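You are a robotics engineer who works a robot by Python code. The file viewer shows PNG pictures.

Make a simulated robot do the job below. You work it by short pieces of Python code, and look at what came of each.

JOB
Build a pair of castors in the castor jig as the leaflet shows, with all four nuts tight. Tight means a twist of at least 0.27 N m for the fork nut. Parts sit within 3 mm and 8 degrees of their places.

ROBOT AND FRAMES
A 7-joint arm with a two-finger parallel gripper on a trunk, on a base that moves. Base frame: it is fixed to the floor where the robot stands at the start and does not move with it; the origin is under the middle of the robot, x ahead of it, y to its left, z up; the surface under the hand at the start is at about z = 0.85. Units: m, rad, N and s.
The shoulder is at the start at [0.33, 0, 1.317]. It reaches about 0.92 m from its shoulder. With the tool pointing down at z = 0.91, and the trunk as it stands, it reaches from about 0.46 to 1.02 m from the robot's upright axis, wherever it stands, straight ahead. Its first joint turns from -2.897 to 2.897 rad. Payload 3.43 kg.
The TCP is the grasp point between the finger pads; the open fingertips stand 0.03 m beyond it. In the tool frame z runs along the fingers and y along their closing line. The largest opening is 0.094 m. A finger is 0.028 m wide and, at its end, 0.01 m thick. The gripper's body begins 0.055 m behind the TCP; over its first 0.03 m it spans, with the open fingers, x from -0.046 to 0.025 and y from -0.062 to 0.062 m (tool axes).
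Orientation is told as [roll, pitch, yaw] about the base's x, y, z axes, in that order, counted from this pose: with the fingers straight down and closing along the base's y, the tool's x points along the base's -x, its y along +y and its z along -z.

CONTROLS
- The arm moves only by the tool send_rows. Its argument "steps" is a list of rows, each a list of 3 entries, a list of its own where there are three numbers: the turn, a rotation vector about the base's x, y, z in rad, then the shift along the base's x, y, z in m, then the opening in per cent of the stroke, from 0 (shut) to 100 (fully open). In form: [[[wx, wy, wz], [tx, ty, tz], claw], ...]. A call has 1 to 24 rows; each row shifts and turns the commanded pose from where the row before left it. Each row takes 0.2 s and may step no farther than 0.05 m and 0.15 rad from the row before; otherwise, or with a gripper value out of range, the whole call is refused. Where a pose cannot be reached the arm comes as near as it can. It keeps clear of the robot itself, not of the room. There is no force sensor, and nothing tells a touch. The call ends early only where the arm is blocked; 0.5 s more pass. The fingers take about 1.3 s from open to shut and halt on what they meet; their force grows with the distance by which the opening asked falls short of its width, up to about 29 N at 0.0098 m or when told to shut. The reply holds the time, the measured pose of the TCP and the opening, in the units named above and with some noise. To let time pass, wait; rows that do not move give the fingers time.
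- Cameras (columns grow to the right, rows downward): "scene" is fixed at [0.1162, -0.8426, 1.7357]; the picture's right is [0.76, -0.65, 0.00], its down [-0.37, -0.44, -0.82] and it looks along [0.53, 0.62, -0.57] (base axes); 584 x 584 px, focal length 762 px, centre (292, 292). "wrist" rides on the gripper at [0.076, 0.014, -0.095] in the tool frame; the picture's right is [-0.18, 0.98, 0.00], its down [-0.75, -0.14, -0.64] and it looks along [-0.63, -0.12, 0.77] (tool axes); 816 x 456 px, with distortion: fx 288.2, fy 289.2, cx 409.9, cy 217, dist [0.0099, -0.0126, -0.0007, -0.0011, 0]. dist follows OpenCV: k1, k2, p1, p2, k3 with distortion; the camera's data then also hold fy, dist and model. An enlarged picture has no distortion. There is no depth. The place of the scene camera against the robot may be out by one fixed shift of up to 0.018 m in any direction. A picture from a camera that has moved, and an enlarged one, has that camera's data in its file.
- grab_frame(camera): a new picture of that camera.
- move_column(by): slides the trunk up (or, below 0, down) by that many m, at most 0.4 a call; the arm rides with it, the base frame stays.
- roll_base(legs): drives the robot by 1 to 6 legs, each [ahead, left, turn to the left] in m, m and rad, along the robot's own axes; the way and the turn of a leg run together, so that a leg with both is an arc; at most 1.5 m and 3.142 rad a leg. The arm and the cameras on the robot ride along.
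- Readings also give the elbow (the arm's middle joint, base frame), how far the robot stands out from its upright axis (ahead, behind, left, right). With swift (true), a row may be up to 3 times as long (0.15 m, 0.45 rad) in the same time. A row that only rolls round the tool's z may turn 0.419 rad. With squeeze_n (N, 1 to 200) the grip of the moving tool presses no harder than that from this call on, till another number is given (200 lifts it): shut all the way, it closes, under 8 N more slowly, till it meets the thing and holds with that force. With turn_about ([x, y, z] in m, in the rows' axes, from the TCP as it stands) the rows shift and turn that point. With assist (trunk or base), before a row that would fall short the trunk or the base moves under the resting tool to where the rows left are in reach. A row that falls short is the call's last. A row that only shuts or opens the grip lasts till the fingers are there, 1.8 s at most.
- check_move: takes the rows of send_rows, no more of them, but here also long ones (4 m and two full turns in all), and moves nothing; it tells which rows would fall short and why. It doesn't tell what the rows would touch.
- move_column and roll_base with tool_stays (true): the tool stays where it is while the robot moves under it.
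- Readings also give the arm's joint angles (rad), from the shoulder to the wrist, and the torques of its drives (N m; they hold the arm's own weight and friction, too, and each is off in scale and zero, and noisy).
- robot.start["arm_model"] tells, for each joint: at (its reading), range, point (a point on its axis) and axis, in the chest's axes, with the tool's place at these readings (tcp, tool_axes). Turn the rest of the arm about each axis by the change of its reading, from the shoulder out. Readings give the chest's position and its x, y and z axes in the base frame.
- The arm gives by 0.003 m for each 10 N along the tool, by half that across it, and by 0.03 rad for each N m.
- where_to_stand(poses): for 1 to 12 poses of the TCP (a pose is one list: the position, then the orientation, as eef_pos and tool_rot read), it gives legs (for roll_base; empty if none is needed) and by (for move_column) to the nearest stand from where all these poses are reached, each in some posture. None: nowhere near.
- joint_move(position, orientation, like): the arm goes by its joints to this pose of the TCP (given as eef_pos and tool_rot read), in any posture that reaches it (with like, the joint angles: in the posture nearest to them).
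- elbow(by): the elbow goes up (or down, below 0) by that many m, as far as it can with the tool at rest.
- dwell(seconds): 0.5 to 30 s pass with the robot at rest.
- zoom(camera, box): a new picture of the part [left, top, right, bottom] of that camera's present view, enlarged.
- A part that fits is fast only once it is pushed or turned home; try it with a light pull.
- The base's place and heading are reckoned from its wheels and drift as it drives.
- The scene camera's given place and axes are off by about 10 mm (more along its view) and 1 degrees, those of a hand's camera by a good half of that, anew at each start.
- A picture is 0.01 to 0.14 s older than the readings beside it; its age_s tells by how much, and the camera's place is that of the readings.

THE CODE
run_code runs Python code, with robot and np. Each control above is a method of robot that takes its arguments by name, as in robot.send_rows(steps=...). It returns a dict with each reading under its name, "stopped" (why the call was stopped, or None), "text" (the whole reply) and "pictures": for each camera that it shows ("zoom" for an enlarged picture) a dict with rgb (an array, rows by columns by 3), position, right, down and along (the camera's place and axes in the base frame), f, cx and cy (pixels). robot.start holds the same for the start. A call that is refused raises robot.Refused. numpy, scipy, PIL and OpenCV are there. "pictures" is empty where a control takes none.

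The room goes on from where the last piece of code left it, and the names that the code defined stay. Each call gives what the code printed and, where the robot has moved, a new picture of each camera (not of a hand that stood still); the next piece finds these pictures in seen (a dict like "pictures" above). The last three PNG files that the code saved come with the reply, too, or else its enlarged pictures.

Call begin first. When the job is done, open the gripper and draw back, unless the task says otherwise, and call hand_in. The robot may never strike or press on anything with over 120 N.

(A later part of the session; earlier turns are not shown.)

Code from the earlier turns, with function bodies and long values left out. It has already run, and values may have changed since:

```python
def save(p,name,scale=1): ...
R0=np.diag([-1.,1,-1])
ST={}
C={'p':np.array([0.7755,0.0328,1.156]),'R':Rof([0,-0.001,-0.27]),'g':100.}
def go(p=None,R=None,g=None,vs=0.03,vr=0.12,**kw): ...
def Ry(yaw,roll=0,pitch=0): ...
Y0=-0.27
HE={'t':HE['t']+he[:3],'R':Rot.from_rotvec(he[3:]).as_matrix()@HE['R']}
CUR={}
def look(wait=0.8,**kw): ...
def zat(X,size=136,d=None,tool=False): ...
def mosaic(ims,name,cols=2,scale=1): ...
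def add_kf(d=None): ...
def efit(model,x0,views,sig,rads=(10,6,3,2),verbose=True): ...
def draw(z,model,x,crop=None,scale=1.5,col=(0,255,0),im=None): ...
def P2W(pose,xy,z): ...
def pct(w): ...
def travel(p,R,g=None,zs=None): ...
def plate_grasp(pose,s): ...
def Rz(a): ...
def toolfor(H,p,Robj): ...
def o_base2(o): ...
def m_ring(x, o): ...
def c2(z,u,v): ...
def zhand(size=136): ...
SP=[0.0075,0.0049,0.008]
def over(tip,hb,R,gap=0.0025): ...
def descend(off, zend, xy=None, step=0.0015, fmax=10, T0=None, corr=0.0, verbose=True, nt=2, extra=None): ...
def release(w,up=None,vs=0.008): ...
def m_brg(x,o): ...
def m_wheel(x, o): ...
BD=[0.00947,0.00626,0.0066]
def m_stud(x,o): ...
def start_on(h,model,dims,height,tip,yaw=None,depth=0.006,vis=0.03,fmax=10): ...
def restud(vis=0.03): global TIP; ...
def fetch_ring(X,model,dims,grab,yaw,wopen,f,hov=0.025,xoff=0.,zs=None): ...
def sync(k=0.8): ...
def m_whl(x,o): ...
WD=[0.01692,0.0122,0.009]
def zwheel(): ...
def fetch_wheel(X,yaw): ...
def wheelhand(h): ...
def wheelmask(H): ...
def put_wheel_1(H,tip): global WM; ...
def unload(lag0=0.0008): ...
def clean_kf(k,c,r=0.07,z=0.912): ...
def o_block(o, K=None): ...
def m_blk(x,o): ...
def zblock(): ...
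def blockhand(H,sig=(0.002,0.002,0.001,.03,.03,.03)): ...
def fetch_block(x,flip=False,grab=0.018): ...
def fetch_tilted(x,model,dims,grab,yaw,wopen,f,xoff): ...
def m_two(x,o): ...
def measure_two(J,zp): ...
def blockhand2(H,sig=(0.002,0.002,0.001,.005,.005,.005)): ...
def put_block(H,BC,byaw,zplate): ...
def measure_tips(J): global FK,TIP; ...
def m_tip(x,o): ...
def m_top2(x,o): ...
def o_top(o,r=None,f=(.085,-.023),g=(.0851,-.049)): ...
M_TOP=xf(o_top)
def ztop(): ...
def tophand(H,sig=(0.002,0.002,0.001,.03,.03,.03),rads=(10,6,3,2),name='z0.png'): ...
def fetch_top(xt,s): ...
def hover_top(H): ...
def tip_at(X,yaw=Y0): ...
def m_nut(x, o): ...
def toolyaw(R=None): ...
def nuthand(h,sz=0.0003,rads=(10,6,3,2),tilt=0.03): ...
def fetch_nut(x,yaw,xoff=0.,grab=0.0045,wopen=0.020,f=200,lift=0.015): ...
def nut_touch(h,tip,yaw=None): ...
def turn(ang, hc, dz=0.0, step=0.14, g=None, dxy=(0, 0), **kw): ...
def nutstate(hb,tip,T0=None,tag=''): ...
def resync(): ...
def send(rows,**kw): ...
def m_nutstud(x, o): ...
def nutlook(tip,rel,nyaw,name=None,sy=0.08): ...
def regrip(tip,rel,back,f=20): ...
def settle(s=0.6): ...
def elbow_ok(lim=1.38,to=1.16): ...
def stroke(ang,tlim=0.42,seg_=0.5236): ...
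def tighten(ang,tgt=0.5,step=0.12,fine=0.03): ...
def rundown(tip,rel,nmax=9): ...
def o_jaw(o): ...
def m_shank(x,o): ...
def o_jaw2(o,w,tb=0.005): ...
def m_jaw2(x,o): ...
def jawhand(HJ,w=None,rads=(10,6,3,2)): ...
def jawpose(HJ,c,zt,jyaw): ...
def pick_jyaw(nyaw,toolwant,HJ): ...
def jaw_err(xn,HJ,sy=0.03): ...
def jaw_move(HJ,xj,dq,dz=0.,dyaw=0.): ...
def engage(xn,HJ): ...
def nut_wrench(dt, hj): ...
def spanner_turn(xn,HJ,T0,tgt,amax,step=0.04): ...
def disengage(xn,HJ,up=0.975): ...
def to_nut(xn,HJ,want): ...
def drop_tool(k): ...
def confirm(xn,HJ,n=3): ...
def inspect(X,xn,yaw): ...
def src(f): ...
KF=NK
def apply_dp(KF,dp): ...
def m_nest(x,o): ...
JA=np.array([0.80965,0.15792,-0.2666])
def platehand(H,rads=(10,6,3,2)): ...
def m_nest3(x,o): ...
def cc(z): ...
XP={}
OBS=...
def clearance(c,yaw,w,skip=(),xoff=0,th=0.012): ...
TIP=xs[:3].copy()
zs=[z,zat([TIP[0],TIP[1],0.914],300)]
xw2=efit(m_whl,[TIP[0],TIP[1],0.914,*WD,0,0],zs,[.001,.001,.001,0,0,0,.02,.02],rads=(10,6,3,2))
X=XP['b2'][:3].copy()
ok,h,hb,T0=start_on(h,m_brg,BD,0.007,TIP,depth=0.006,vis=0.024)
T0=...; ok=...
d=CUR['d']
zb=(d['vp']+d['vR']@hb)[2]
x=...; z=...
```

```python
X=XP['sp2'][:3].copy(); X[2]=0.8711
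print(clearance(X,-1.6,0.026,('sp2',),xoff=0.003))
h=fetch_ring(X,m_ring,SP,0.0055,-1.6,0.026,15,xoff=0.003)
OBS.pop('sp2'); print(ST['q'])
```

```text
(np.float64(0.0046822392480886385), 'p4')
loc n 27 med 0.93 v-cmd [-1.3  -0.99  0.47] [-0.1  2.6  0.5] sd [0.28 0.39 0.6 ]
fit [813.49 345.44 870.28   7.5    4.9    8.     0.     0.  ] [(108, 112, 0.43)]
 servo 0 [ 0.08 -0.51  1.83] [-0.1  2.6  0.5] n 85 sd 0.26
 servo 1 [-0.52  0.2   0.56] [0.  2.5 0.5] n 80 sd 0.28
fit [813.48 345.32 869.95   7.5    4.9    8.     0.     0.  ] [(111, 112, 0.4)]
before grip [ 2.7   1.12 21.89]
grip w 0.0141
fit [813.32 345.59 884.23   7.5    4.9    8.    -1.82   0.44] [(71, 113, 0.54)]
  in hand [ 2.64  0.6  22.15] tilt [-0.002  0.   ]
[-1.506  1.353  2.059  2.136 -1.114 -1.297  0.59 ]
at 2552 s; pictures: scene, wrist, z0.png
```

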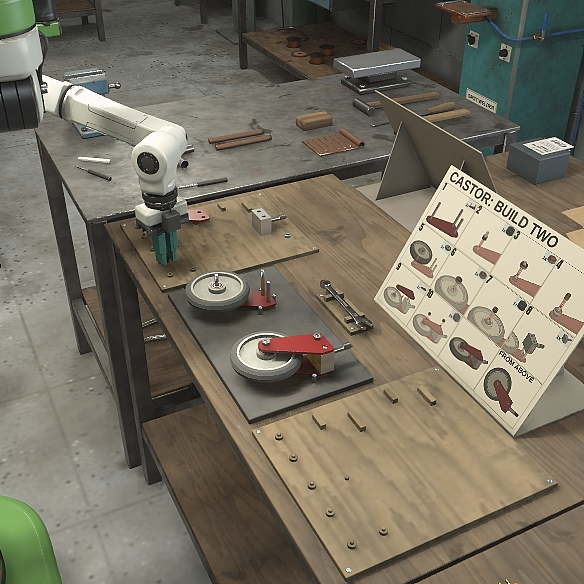

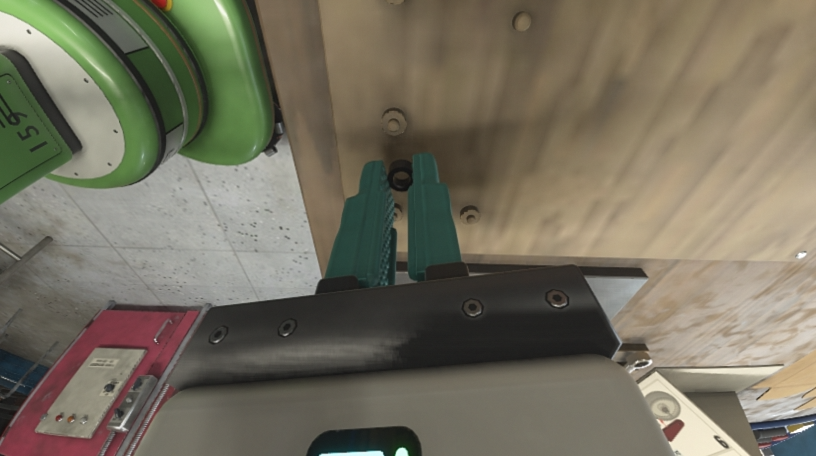

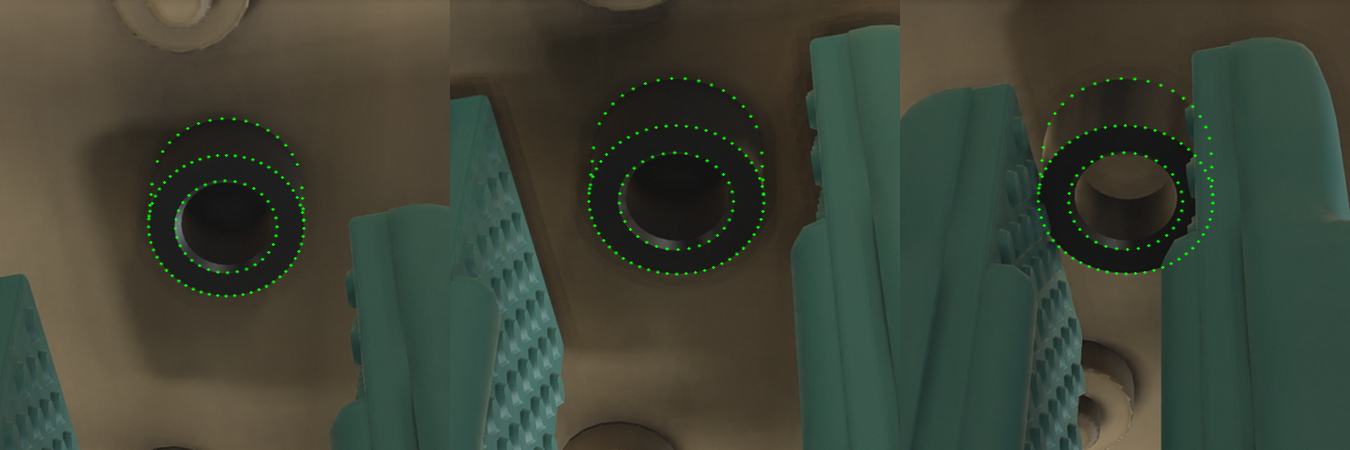

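```python
r_=HE['t']-h; h=h+r_/abs(r_[2])*0.0006
go(C['p']+[0,0,0.03],vs=0.008); elbow_ok()
ok,h,hb,T0=start_on(h,m_ring,SP,0.008,TIP,depth=0.006,vis=0.022)
print(ok,ST['q'])
if ok:
    ok,T0=descend(hb,0.9145,TIP[:2],step=0.005,corr=0.5,nt=1,T0=T0)
if ok:
    release(0.024,0.974)
    z,x=restud(0.018)
    xr=efit(m_ring,[TIP[0],TIP[1],0.9215,*SP,0,0],[z],[.0005,.0005,.001,0,0,0,0,0],rads=(10,6,3,2))
    save(draw(z,m_ring,xr,scale=1,im=draw(z,m_stud,x,scale=1),col=(255,0,255)),'z0.png')
```

```text
fit [807.26 158.21 947.71   7.5    4.9    8.    13.61   3.13] [(72, 113, 0.46)]
  in hand [ 3.01  0.77 21.56] tilt [0.014 0.003]
 servo 0 [-1.63 -0.43  0.58] [-1.6  3.2  1.8] n 234 sd 0.07
 servo 1 [-0.75 -1.04  0.2 ] [-1.8  2.8  1.4] n 231 sd 0.08
 servo 2 [0.45 0.09 0.13] [-1.8  3.   1.6] n 221 sd 0.08
 servo 3 [0.49 0.07 0.1 ] [-1.7  2.7  1.8] n 215 sd 0.08
 servo 4 [0.44 0.09 0.14] [-1.7  2.9  1.5] n 220 sd 0.08
 servo 5 [-0.12  0.64  0.8 ] [-1.2  2.7  2.2] n 222 sd 0.08
 servo 6 [ 0.18 -0.69 -0.48] [-1.6  3.2  2. ] n 225 sd 0.08
 servo 7 [ 0.2  -0.65 -0.51] [-1.6  3.2  1.8] n 220 sd 0.08
 servo 8 [-0.39 -0.05  0.18] [-1.   2.9  2.3] n 221 sd 0.08
 servo 9 [-0.3   0.07 -0.23] [-1.6  2.6  1.6] n 220 sd 0.08
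  at [ -0.09   0.15 937.55] lag 0.08 F [-0.8  1.1  0.9] w 0.0141
  at [  0.09   0.12 936.22] lag 0.25 F [-0.4 -0.9  1.7] w 0.0141
  at [ -0.01   0.4  934.14] lag -0.33 F [-1.1 -0.3  0.8] w 0.0141
  at [ -0.08   0.39 932.8 ] lag -0.17 F [0.4 0.  0.9] w 0.0141
  at [  0.09   0.44 931.44] lag -0.03 F [-0.3 -2.4  1.9] w 0.0141
ok True
fit [809.46 158.8  938.51   7.5    4.9    8.    -4.09  -0.02] [(70, 113, 0.38)]
  in hand [ 2.45  0.6  22.49] tilt [-0.004 -0.   ]
True [-0.993  1.11   1.744  2.152 -1.098 -1.686 -1.164]
  at [  0.22  -0.01 926.25] lag -0.23 F [ 2.  -2.2  0.4] w 0.0141
  at [ -0.54  -0.84 921.24] lag -0.22 F [ 1.7 -0.7  1.3] w 0.0141
  at [  0.34  -0.22 915.84] lag -0.63 F [-0.5 -0.1  0.9] w 0.0141
  at [  0.42  -0.24 914.58] lag -0.55 F [-0.2  1.2 -0.4] w 0.0141
loc n 237 med 0.46 v-cmd [-0.47 -1.21 -0.08] [-2.2  3.1  1.6] sd [0.07 0.06 0.04]
fit [808.94 158.78 937.09  18.  ] [(58, 60, 0.98)]
fit [809.27 158.86 920.38   7.5    4.9    8.     0.     0.  ] [(101, 113, 0.41)]
at 2588 s; pictures: scene, wrist, z1.png, z0.png
```

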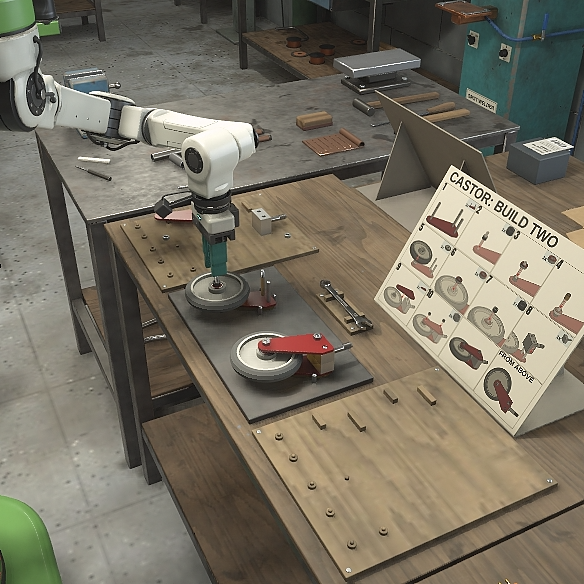

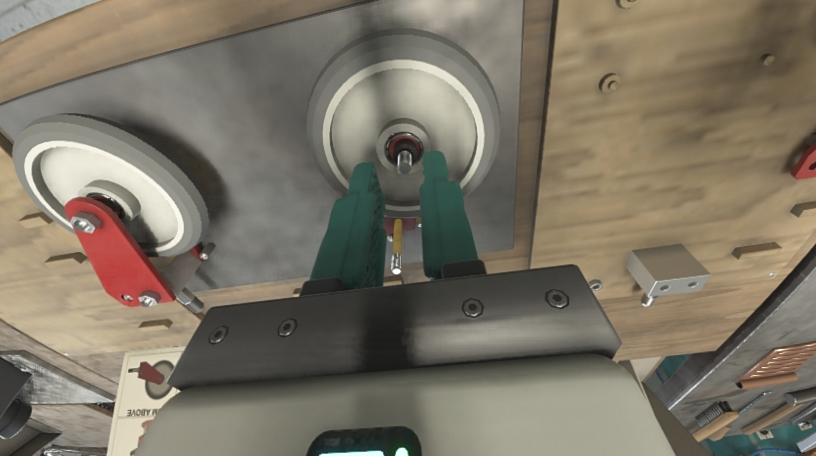

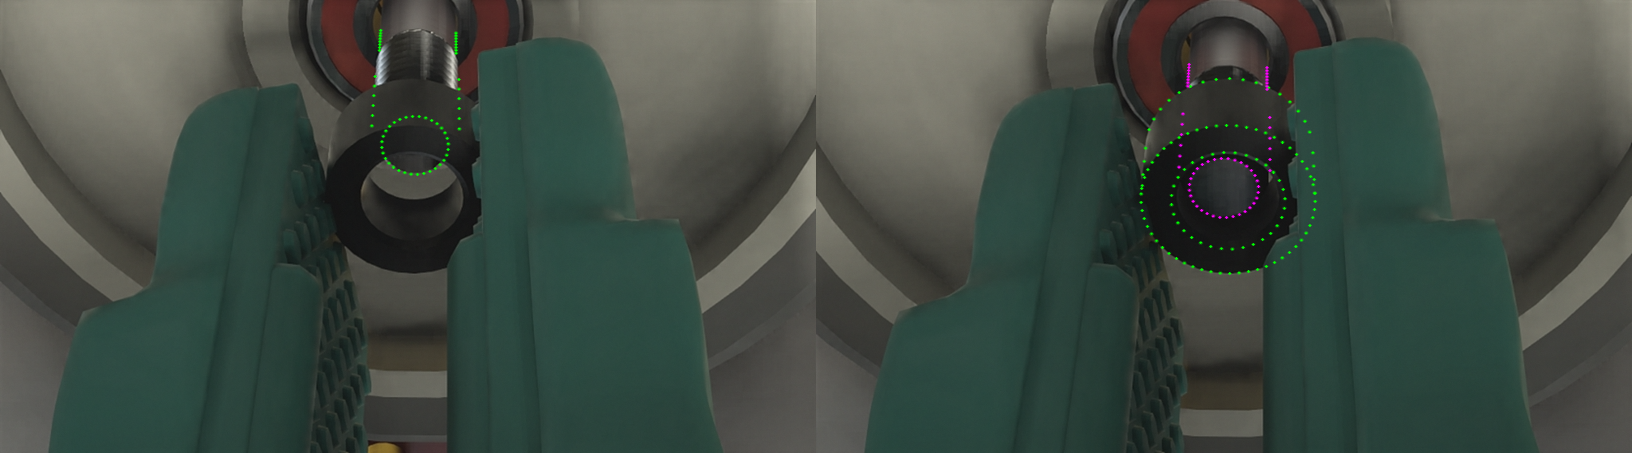

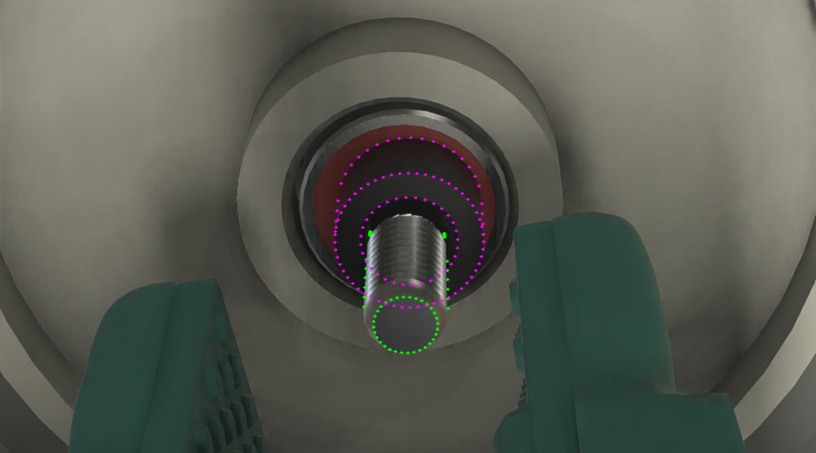

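```python
x2=measure_two(JA,0.8803)
FK=P2W(x2[[0,1,3]],(0,0.013),x2[2]+0.0563); print(x2,FK, np.linalg.norm(FK[:2]-TIP[:2]), np.arctan2(*(FK-TIP)[1::-1])-np.arctan2(-0.0231,0.0854))
H=fetch_block(XP['blk'],False)
print(ST['q'])
```

```text
loc n 123 med 0.70 v-cmd [-0.11 -1.44  0.04] [-4.8  0.9  0.6] sd [0.24 0.29 0.16]
248 of 257
loc n 211 med 0.65 v-cmd [-1.23 -0.96 -1.05] [-5.2  0.5  0.6] sd [0.12 0.12 0.09]
247 of 252
fit [ 882.04  101.23  880.58 -251.28] [(126, 138, 0.64), (134, 138, 0.56)]
[ 0.882   0.1012  0.8806 -0.2513] [0.8853 0.1138 0.9369] 0.08859243211872446 -0.26812975206066114
loc n 151 med 1.02 v-cmd [-2.38 -0.87  1.06] [-2.8  0.9  1.8] sd [0.19 0.2  0.15]
fit [1063.23  335.82  904.73    0.9    -0.24 -255.23] [(146, 148, 0.21)]
 servo 0 [ 0.39 -0.4  -0.98] [-3.2  1.3  2.6] n 222 sd 0.1
fit [1063.26  335.98  904.67    1.79   -0.09 -254.66] [(142, 148, 0.29)]
in hand [0.5  0.98 7.58] w 0.0636
grip w 0.0498
loc n 258 med 0.58 v-cmd [ 0.14 -0.17 -0.46] [-3.4  2.1  2.9] sd [0.08 0.08 0.05]
fit [1063.71  335.94  916.96    4.88   -0.02 -252.12] [(129, 148, 0.38)]
in hand [0.35 0.56 7.49] w 0.0498
[-1.072  1.185  1.567  1.292 -1.201 -1.47  -0.248]
at 2603 s; pictures: scene, wrist, z1.png, z0.png
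```

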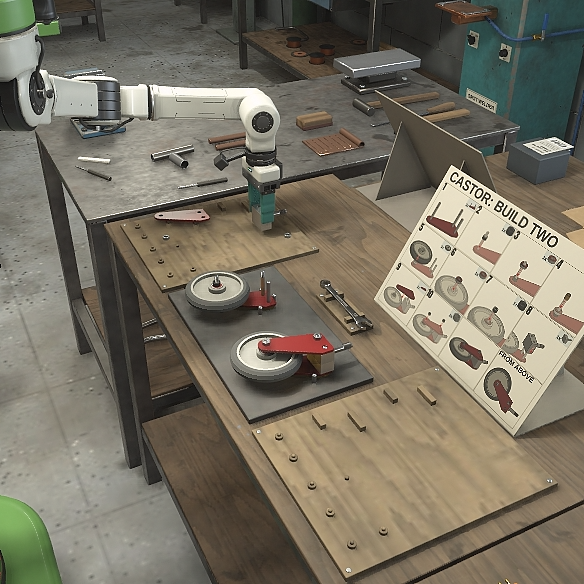

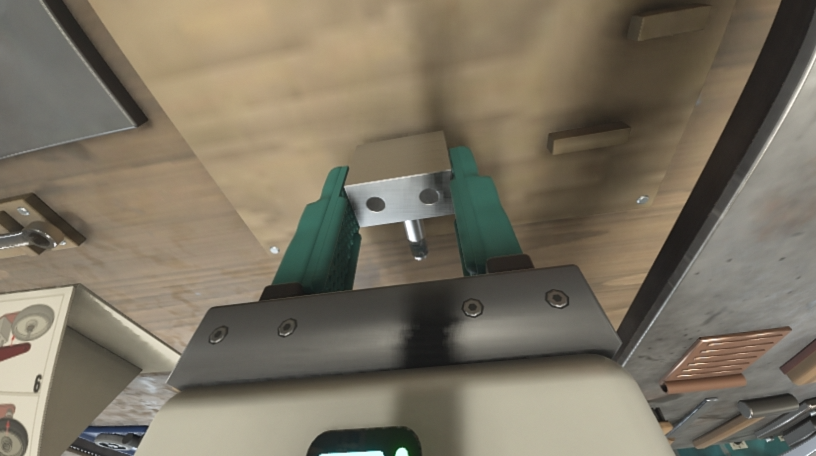

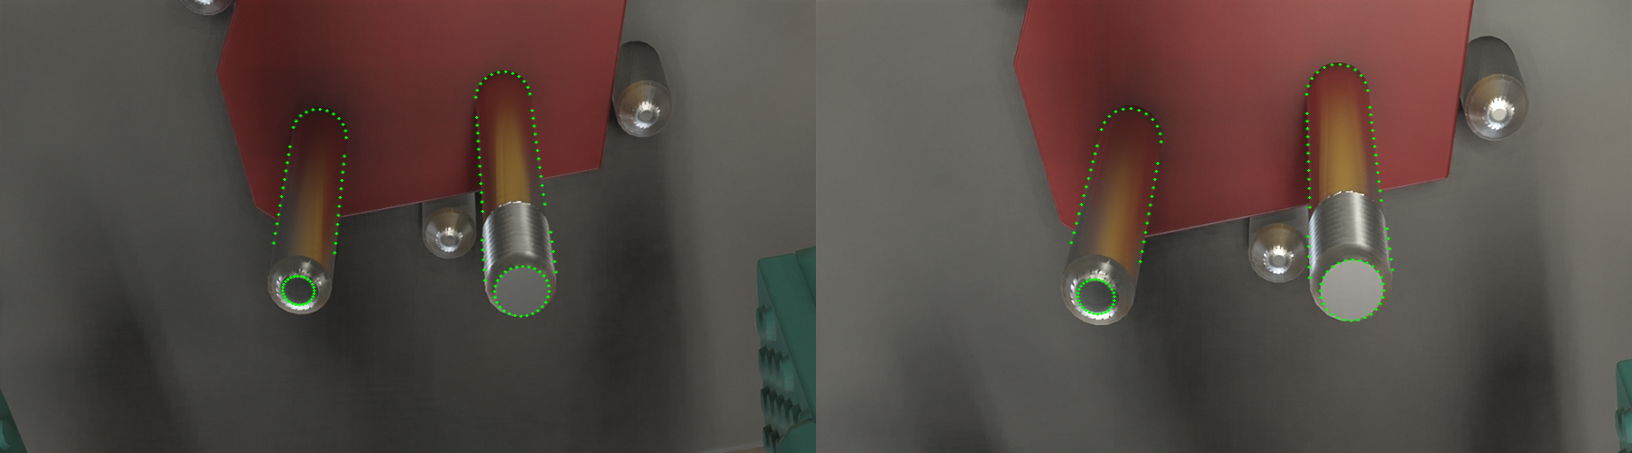

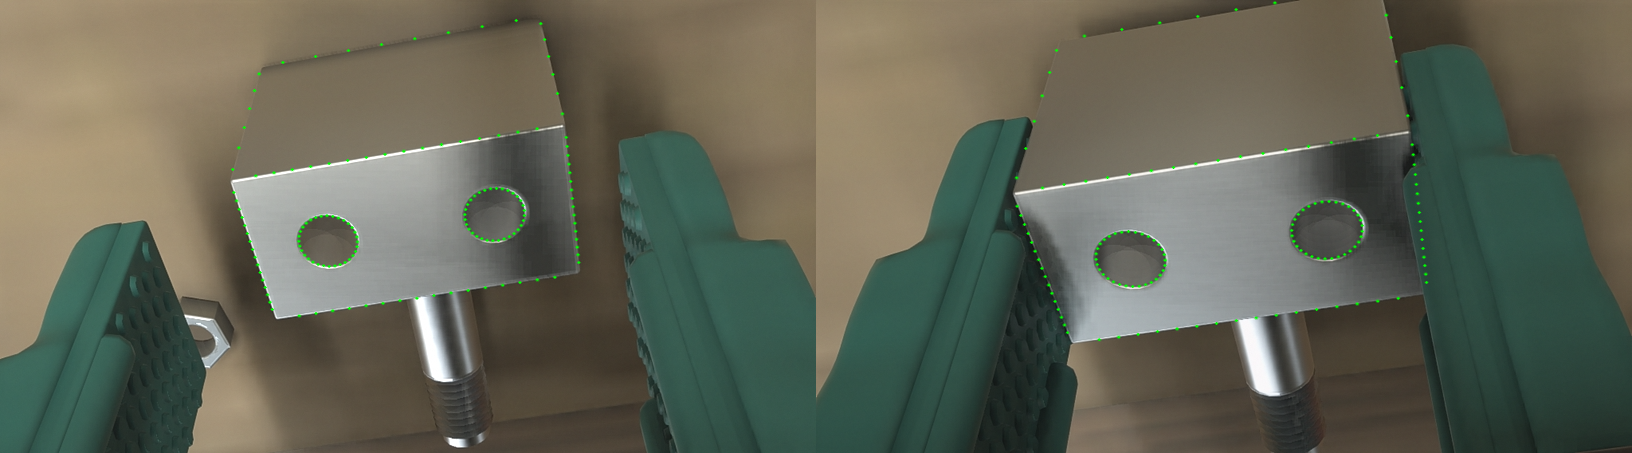

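```python
for k in [k for k in OBS if k.startswith('k')]: OBS.pop(k)
byaw=-0.263
BC=P2W([FK[0],FK[1],byaw],(0,-0.013),FK[2])
Hk=H
H=(np.array([Hk[0][0],0.0006,0.0076]),R0.T.copy())
p,R=toolfor(H,BC+[0,0,0.042+0.006],Rz(byaw)); print(p,toolyaw(R))
go([C['p'][0],C['p'][1],1.015],vs=0.012); go([p[0],p[1],1.015],R,vs=0.02); elbow_ok(); go(p,vs=0.005); d=look(); sync(0.5); add_kf(); clean_kf(d,TIP); clean_kf(d,BC,0.05,0.95)
H,x=blockhand2(H)
```

```text
[0.8821 0.1006 0.9925] -0.263
loc n 261 med 0.53 v-cmd [-0.06 -0.78 -0.33] [-2.7  3.7  1.8] sd [0.1  0.09 0.06]
243 of 251
192 of 243
fit [ 881.96  100.43  984.48    2.41    1.6  -262.36] [(114, 148, 0.27), (64, 148, 0.4)]
in hand [0.19 0.6  7.66] [-5.8 -1.   1.2] w 0.0498
at 2611 s; pictures: scene, wrist, z0.png
```

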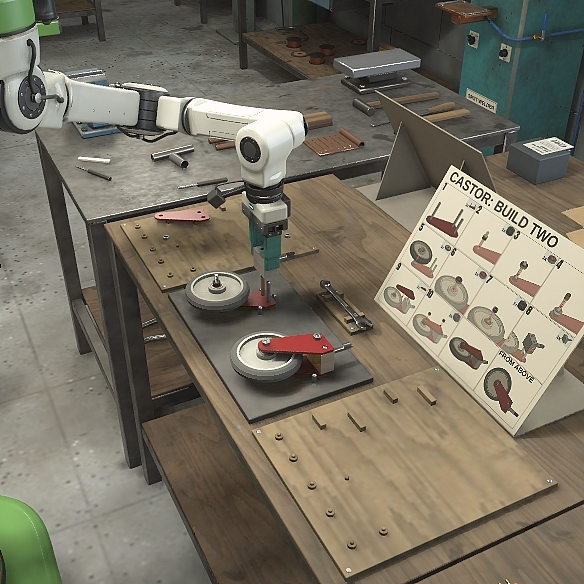

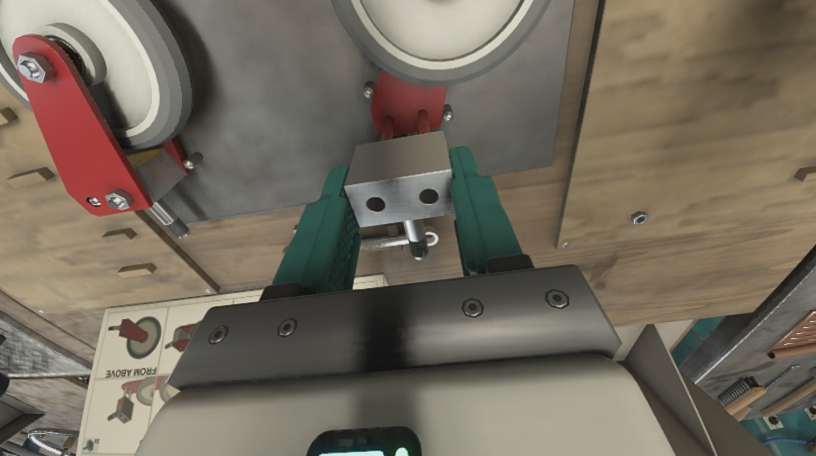

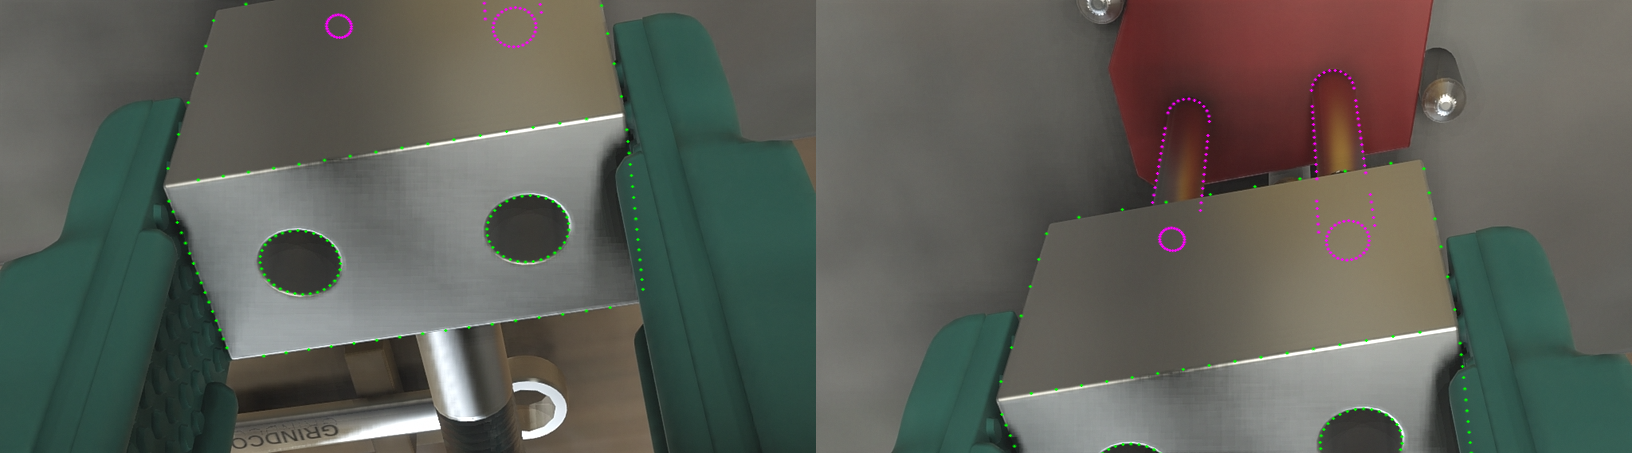

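```python
ok=put_block(H,BC,byaw,0.8803); print(ok)
H2,x=blockhand2(H,(0.002,0.002,0.001,.02,.02,.01))
```

```text
servo 0 [ 0.02 -0.7   3.63] [2.8 1.1 0.8] n 388 sd 0.05
 servo 1 [ 0.21 -0.9   0.57] [3.4 0.6 1.2] n 372 sd 0.06
 servo 2 [ 0.51 -0.38  0.68] [3.7 0.4 1.4] n 370 sd 0.06
 servo 3 [-0.12  0.29  0.71] [3.5 0.1 1.2] n 360 sd 0.06
  at [ -1.18   0.63 936.88] lag -0.32 F [-0.  -0.7  0.5] w 0.0498
  at [ -0.42   0.48 935.08] lag -0.13 F [ 0.7 -0.8  1.5] w 0.0498
  at [ -0.53  -0.35 933.08] lag -0.12 F [-1.2  2.1 -0.4] w 0.0498
  at [ -0.37   0.19 931.15] lag -0.06 F [ 2.9 -1.4  0.1] w 0.0498
  at [ -0.05   0.23 929.16] lag -0.04 F [-0.9  0.8 -1.1] w 0.0498
  at [  0.53   0.24 926.94] lag -0.26 F [0.7 0.7 0.8] w 0.0498
  at [  0.19   0.7  924.61] lag -0.59 F [ 0.2 -0.5 -0.7] w 0.0498
  at [  0.01  -0.12 923.33] lag 0.13 F [0.4 0.7 0.9] w 0.0498
  at [  0.5   -0.22 921.49] lag 0.28 F [ 0.4 -0.4  0.2] w 0.0498
  at [  0.64  -0.2  920.61] lag 0.01 F [ 0.2 -1.4  0.4] w 0.0498
  at [ -0.27  -0.31 914.63] lag -0.96 F [2.1 0.3 0.4] w 0.0498
  at [ -0.15  -0.32 910.4 ] lag -0.19 F [ 2.5 -1.3  0.5] w 0.0498
  at [  0.05   0.12 904.41] lag -1.19 F [ 2.5 -1.2  0. ] w 0.0498
  at [ -0.38   0.01 900.16] lag -0.43 F [ 2.  -1.7  1.4] w 0.0498
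  at [  0.3    0.63 894.8 ] lag -0.80 F [ 3.8 -3.3  1.6] w 0.0498
  at [ -0.19   0.06 890.04] lag -0.55 F [2.2 1.  1.4] w 0.0498
  at [  0.44   0.12 885.4 ] lag -0.19 F [ 0.6 -0.6 -0.5] w 0.0498
  at [ -0.01   0.22 882.22] lag -1.27 F [ 4.5 -3.4  0.4] w 0.0498
  at [ -0.45   0.   881.13] lag -0.86 F [ 2.6 -0.2  1.9] w 0.0498
  at [ -0.39  -0.01 879.39] lag -1.10 F [ 3.7 -2.4  1.9] w 0.0498
  at [ -0.36   0.07 878.75] lag -0.65 F [-0.1  0.7  0.7] w 0.0498
  at [ -0.33   0.02 878.69] lag -0.11 F [0.3 0.8 2.9] w 0.0498
True
fit [ 881.53  101.25  920.71    3.69    3.38 -261.16] [(103, 148, 0.33), (63, 148, 0.36)]
in hand [0.24 0.65 7.64] [-7.   2.4 -0.1] w 0.0498
at 2655 s; pictures: scene, wrist, z0.png
```

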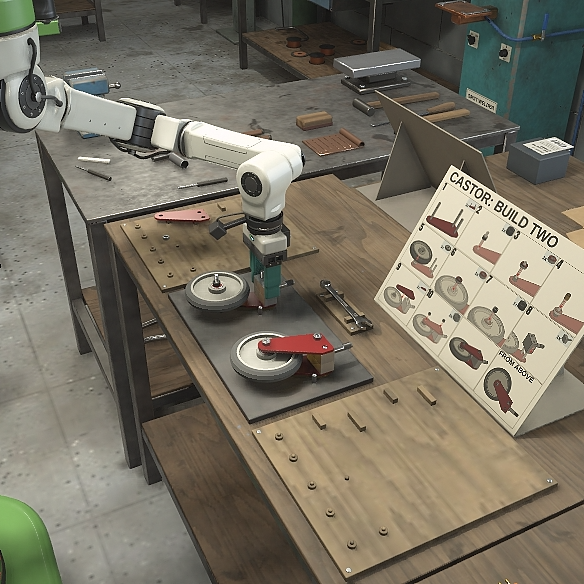

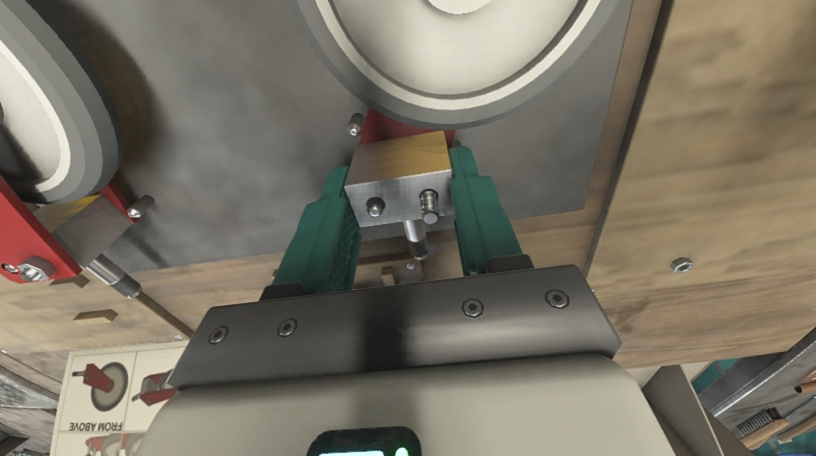

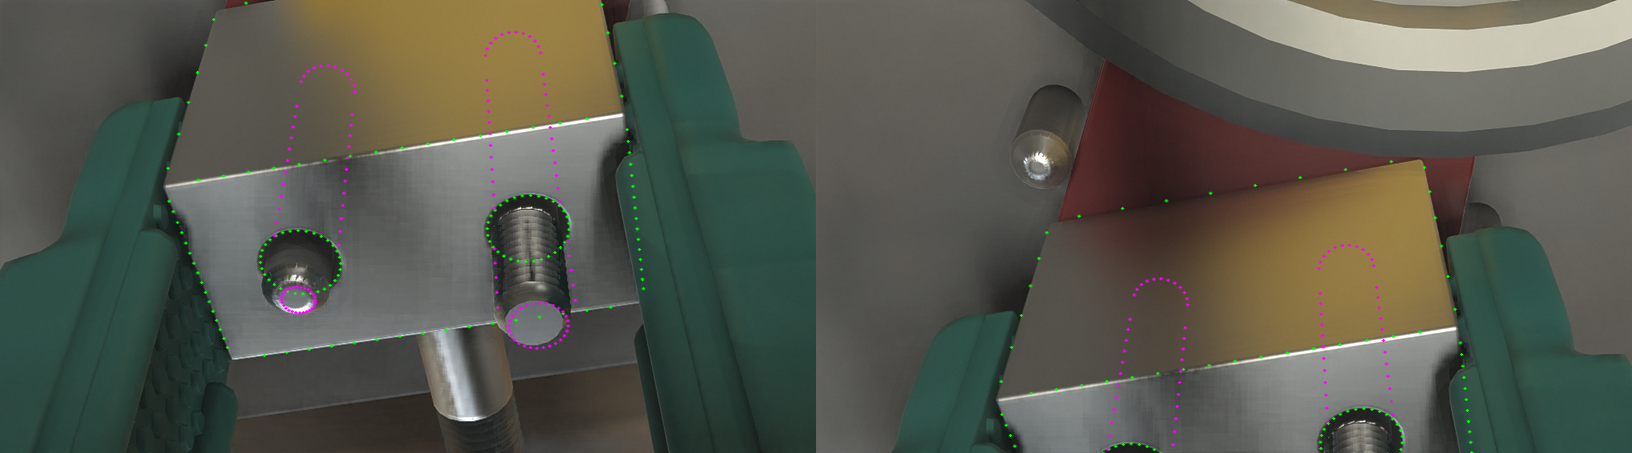

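```python
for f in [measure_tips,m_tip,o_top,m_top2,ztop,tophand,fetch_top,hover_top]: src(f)
unload(0); release(0.062,0.985)
```

```text
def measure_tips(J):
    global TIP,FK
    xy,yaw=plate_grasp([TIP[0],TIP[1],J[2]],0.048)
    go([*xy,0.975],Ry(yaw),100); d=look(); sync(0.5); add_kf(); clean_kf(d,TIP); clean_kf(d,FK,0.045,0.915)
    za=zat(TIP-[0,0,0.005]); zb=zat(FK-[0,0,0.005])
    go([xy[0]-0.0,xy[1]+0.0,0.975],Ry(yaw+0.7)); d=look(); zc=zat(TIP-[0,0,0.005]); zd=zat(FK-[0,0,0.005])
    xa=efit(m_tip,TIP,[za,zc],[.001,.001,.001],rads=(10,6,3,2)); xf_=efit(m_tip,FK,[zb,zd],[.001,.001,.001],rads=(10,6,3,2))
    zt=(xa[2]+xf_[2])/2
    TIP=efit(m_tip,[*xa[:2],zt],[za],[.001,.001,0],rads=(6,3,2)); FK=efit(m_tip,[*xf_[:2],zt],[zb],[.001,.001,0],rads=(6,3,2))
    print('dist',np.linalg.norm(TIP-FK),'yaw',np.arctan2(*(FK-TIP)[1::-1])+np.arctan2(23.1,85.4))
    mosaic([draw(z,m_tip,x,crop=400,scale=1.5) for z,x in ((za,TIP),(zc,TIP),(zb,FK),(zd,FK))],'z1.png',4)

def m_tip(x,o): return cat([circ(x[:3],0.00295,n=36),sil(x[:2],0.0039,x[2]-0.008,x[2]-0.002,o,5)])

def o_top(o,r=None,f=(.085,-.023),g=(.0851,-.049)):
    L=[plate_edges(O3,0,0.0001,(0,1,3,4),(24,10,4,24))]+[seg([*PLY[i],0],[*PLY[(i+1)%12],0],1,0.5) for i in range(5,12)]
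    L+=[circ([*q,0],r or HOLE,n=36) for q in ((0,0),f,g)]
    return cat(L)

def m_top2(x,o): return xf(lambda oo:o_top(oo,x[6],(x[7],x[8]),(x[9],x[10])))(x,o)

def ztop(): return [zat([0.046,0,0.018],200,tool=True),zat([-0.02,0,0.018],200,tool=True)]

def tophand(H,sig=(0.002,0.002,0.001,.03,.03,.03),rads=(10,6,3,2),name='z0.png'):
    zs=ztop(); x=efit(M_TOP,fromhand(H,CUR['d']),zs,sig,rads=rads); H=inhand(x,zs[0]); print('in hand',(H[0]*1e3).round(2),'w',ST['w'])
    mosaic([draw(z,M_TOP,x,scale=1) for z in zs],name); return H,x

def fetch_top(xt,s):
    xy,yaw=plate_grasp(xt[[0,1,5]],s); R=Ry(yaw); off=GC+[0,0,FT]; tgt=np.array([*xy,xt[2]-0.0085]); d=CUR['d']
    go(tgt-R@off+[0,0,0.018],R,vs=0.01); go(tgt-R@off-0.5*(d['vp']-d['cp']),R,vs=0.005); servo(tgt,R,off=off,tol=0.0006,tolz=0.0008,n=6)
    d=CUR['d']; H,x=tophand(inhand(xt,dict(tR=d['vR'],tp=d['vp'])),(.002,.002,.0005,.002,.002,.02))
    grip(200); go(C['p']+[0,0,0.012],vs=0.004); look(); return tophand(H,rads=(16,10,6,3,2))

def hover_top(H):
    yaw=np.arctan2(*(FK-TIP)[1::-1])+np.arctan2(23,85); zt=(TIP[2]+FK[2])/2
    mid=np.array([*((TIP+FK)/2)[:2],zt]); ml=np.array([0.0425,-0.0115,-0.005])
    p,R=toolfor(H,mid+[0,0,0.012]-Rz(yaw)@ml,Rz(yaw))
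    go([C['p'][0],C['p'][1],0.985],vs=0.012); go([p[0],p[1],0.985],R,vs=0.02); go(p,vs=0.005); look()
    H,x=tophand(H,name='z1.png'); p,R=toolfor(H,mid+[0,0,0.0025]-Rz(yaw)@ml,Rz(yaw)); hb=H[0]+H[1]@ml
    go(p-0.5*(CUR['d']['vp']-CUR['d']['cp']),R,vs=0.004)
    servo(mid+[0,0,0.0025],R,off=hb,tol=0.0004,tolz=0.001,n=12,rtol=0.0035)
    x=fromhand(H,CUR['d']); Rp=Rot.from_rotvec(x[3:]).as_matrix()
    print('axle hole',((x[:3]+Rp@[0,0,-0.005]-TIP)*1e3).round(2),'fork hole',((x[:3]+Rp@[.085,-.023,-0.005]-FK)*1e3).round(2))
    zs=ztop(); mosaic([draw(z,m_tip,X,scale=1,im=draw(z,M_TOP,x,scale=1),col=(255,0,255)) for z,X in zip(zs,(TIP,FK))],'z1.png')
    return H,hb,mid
at 2658 s; pictures: scene, wrist
```

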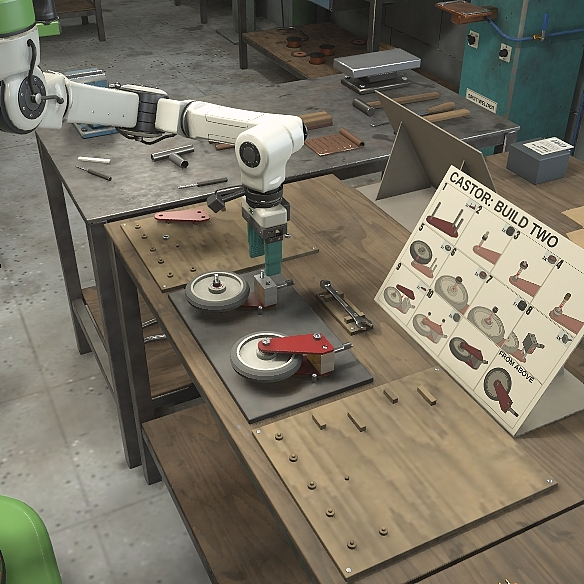

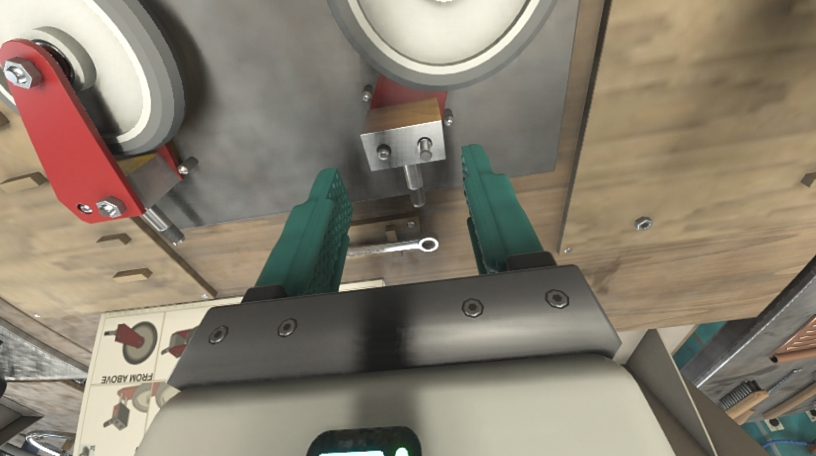

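```python
elbow_ok(); measure_tips(JA); print(TIP,FK)
PT0=np.array([0.915,0.519,-0.27])
VT=[]
for (s,zz_,yw) in [(0.045,0.95,0.3),(0.045,0.94,-0.666)]:
    g,_=plate_grasp(PT0,s); elbow_ok()
    travel([g[0],g[1],zz_],Ry(yw),pct(0.07),zs=0.985 if not VT else 0.95); go([g[0],g[1],zz_],vs=0.012); d=look(); sync(0.3); add_kf()
    VT.append([zat(P2W(PT0,(0.005,0.0),0.878),200),zat(P2W(PT0,(0.075,-0.03),0.878),220)])
x0=np.array([PT0[0],PT0[1],0.8784,0,0,PT0[2]])
mosaic([draw(z,M_TOP,x0,scale=1) for vv in VT for z in vv],'z0.png'); print(ST['q'])
```

```text
loc n 81 med 1.15 v-cmd [-1.31 -1.22 -0.19] [-2.4  0.6  4.2] sd [0.18 0.22 0.12]
146 of 164
100 of 146
loc n 117 med 0.71 v-cmd [ 1.55  0.23 -0.22] [-5.6  0.1  1.3] sd [0.18 0.23 0.13]
fit [808.97 158.43 937.56] [(44, 46, 0.23), (46, 46, 0.14)]
fit [884.32 113.69 937.4 ] [(44, 46, 0.35), (46, 46, 0.34)]
fit [808.98 158.41 937.48] [(44, 46, 0.23)]
fit [884.23 113.75 937.48] [(45, 46, 0.28)]
dist 0.08750361779745808 yaw -0.27140483131169457
[0.809  0.1584 0.9375] [0.8842 0.1138 0.9375]
loc n 135 med 0.79 v-cmd [ 1.16  0.03 -0.48] [-1.8 -3.4  2. ] sd [0.19 0.21 0.2 ]
loc n 109 med 0.74 v-cmd [ 0.6  -0.26  0.54] [-2.9  1.9  7.4] sd [0.18 0.18 0.14]
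[-1.567  1.292  1.749  1.6   -1.286 -1.408  0.314]
at 2672 s; pictures: scene, wrist, z1.png, z0.png
```

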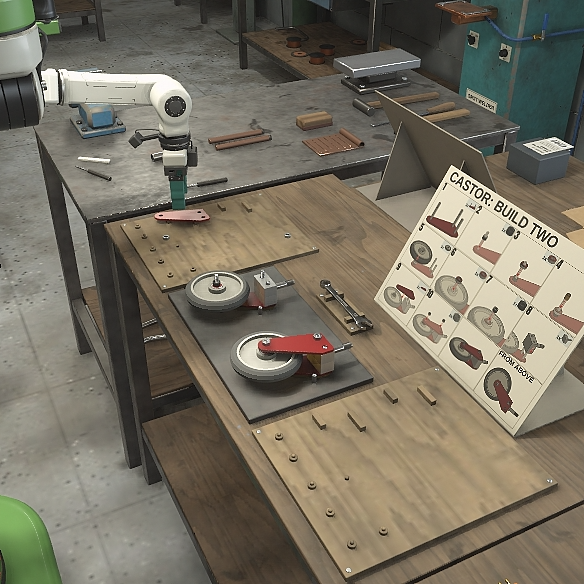

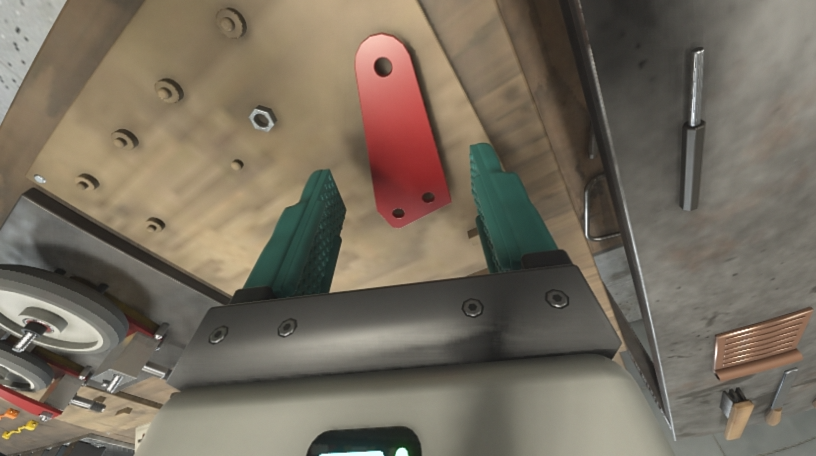

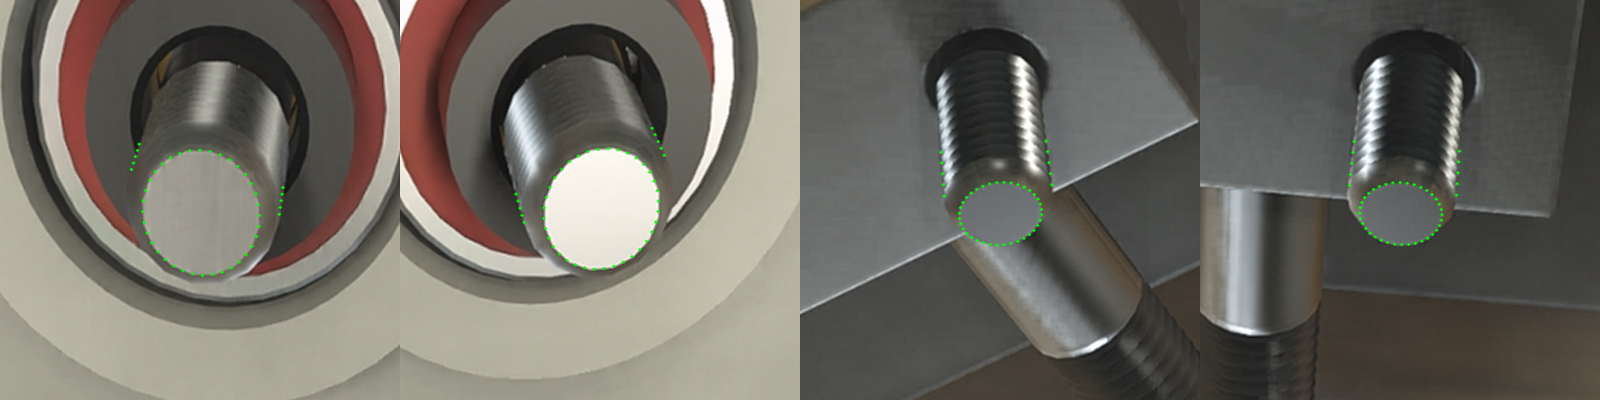

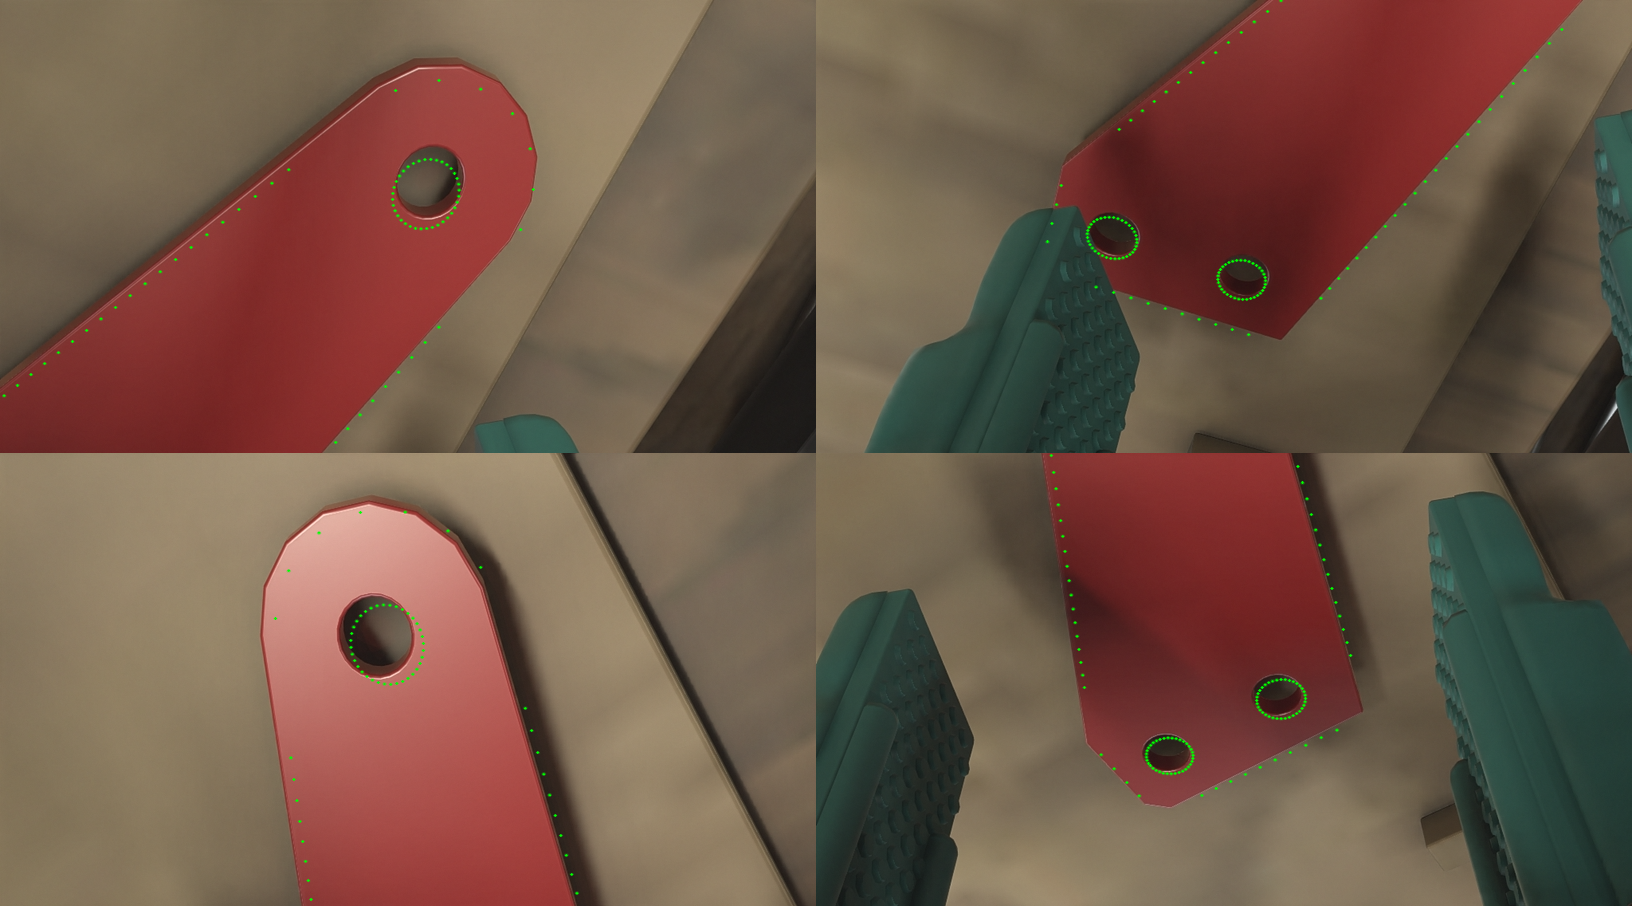

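```python
allv=[z for vv in VT for z in vv]
xt=efit(M_TOP,x0,allv,[.002,.002,.001,.02,.02,.03],rads=(16,10,6,3,2))
xt=efit(M_TOP,xt,VT[1],[.001,.001,0,0.002,0.002,.01],rads=(6,3,2))
H,x=fetch_top(xt,0.044)
```

```text
fit [ 913.14  518.89  879.36   -7.2    10.43 -262.79] [(72, 177, 0.53), (116, 177, 0.27), (60, 177, 0.71), (116, 177, 0.53)]
fit [ 913.35  519.13  879.36   -7.66   10.83 -265.15] [(56, 177, 0.55), (114, 177, 0.51)]
 servo 0 [-0.73 -0.41  0.04] [-2.3  2.3  2.7] n 146 sd 0.12
 servo 1 [ 0.06  0.38 -0.25] [-2.   2.6  2.9] n 144 sd 0.12
fit [ 913.12  519.19  879.71   -5.61   14.04 -264.53] [(47, 177, 0.5), (115, 177, 0.58)]
in hand [44.04  0.28 17.43] w 0.07
grip w 0.0445
loc n 175 med 0.73 v-cmd [0.28 0.05 0.27] [-2.9  3.7  2.9] sd [0.08 0.1  0.08]
fit [ 913.39  520.11  893.8    -1.44   26.39 -258.97] [(49, 177, 0.32), (106, 177, 0.44)]
in hand [44.78  0.84 15.69] w 0.0445
at 2680 s; pictures: scene, wrist, z0.png
```

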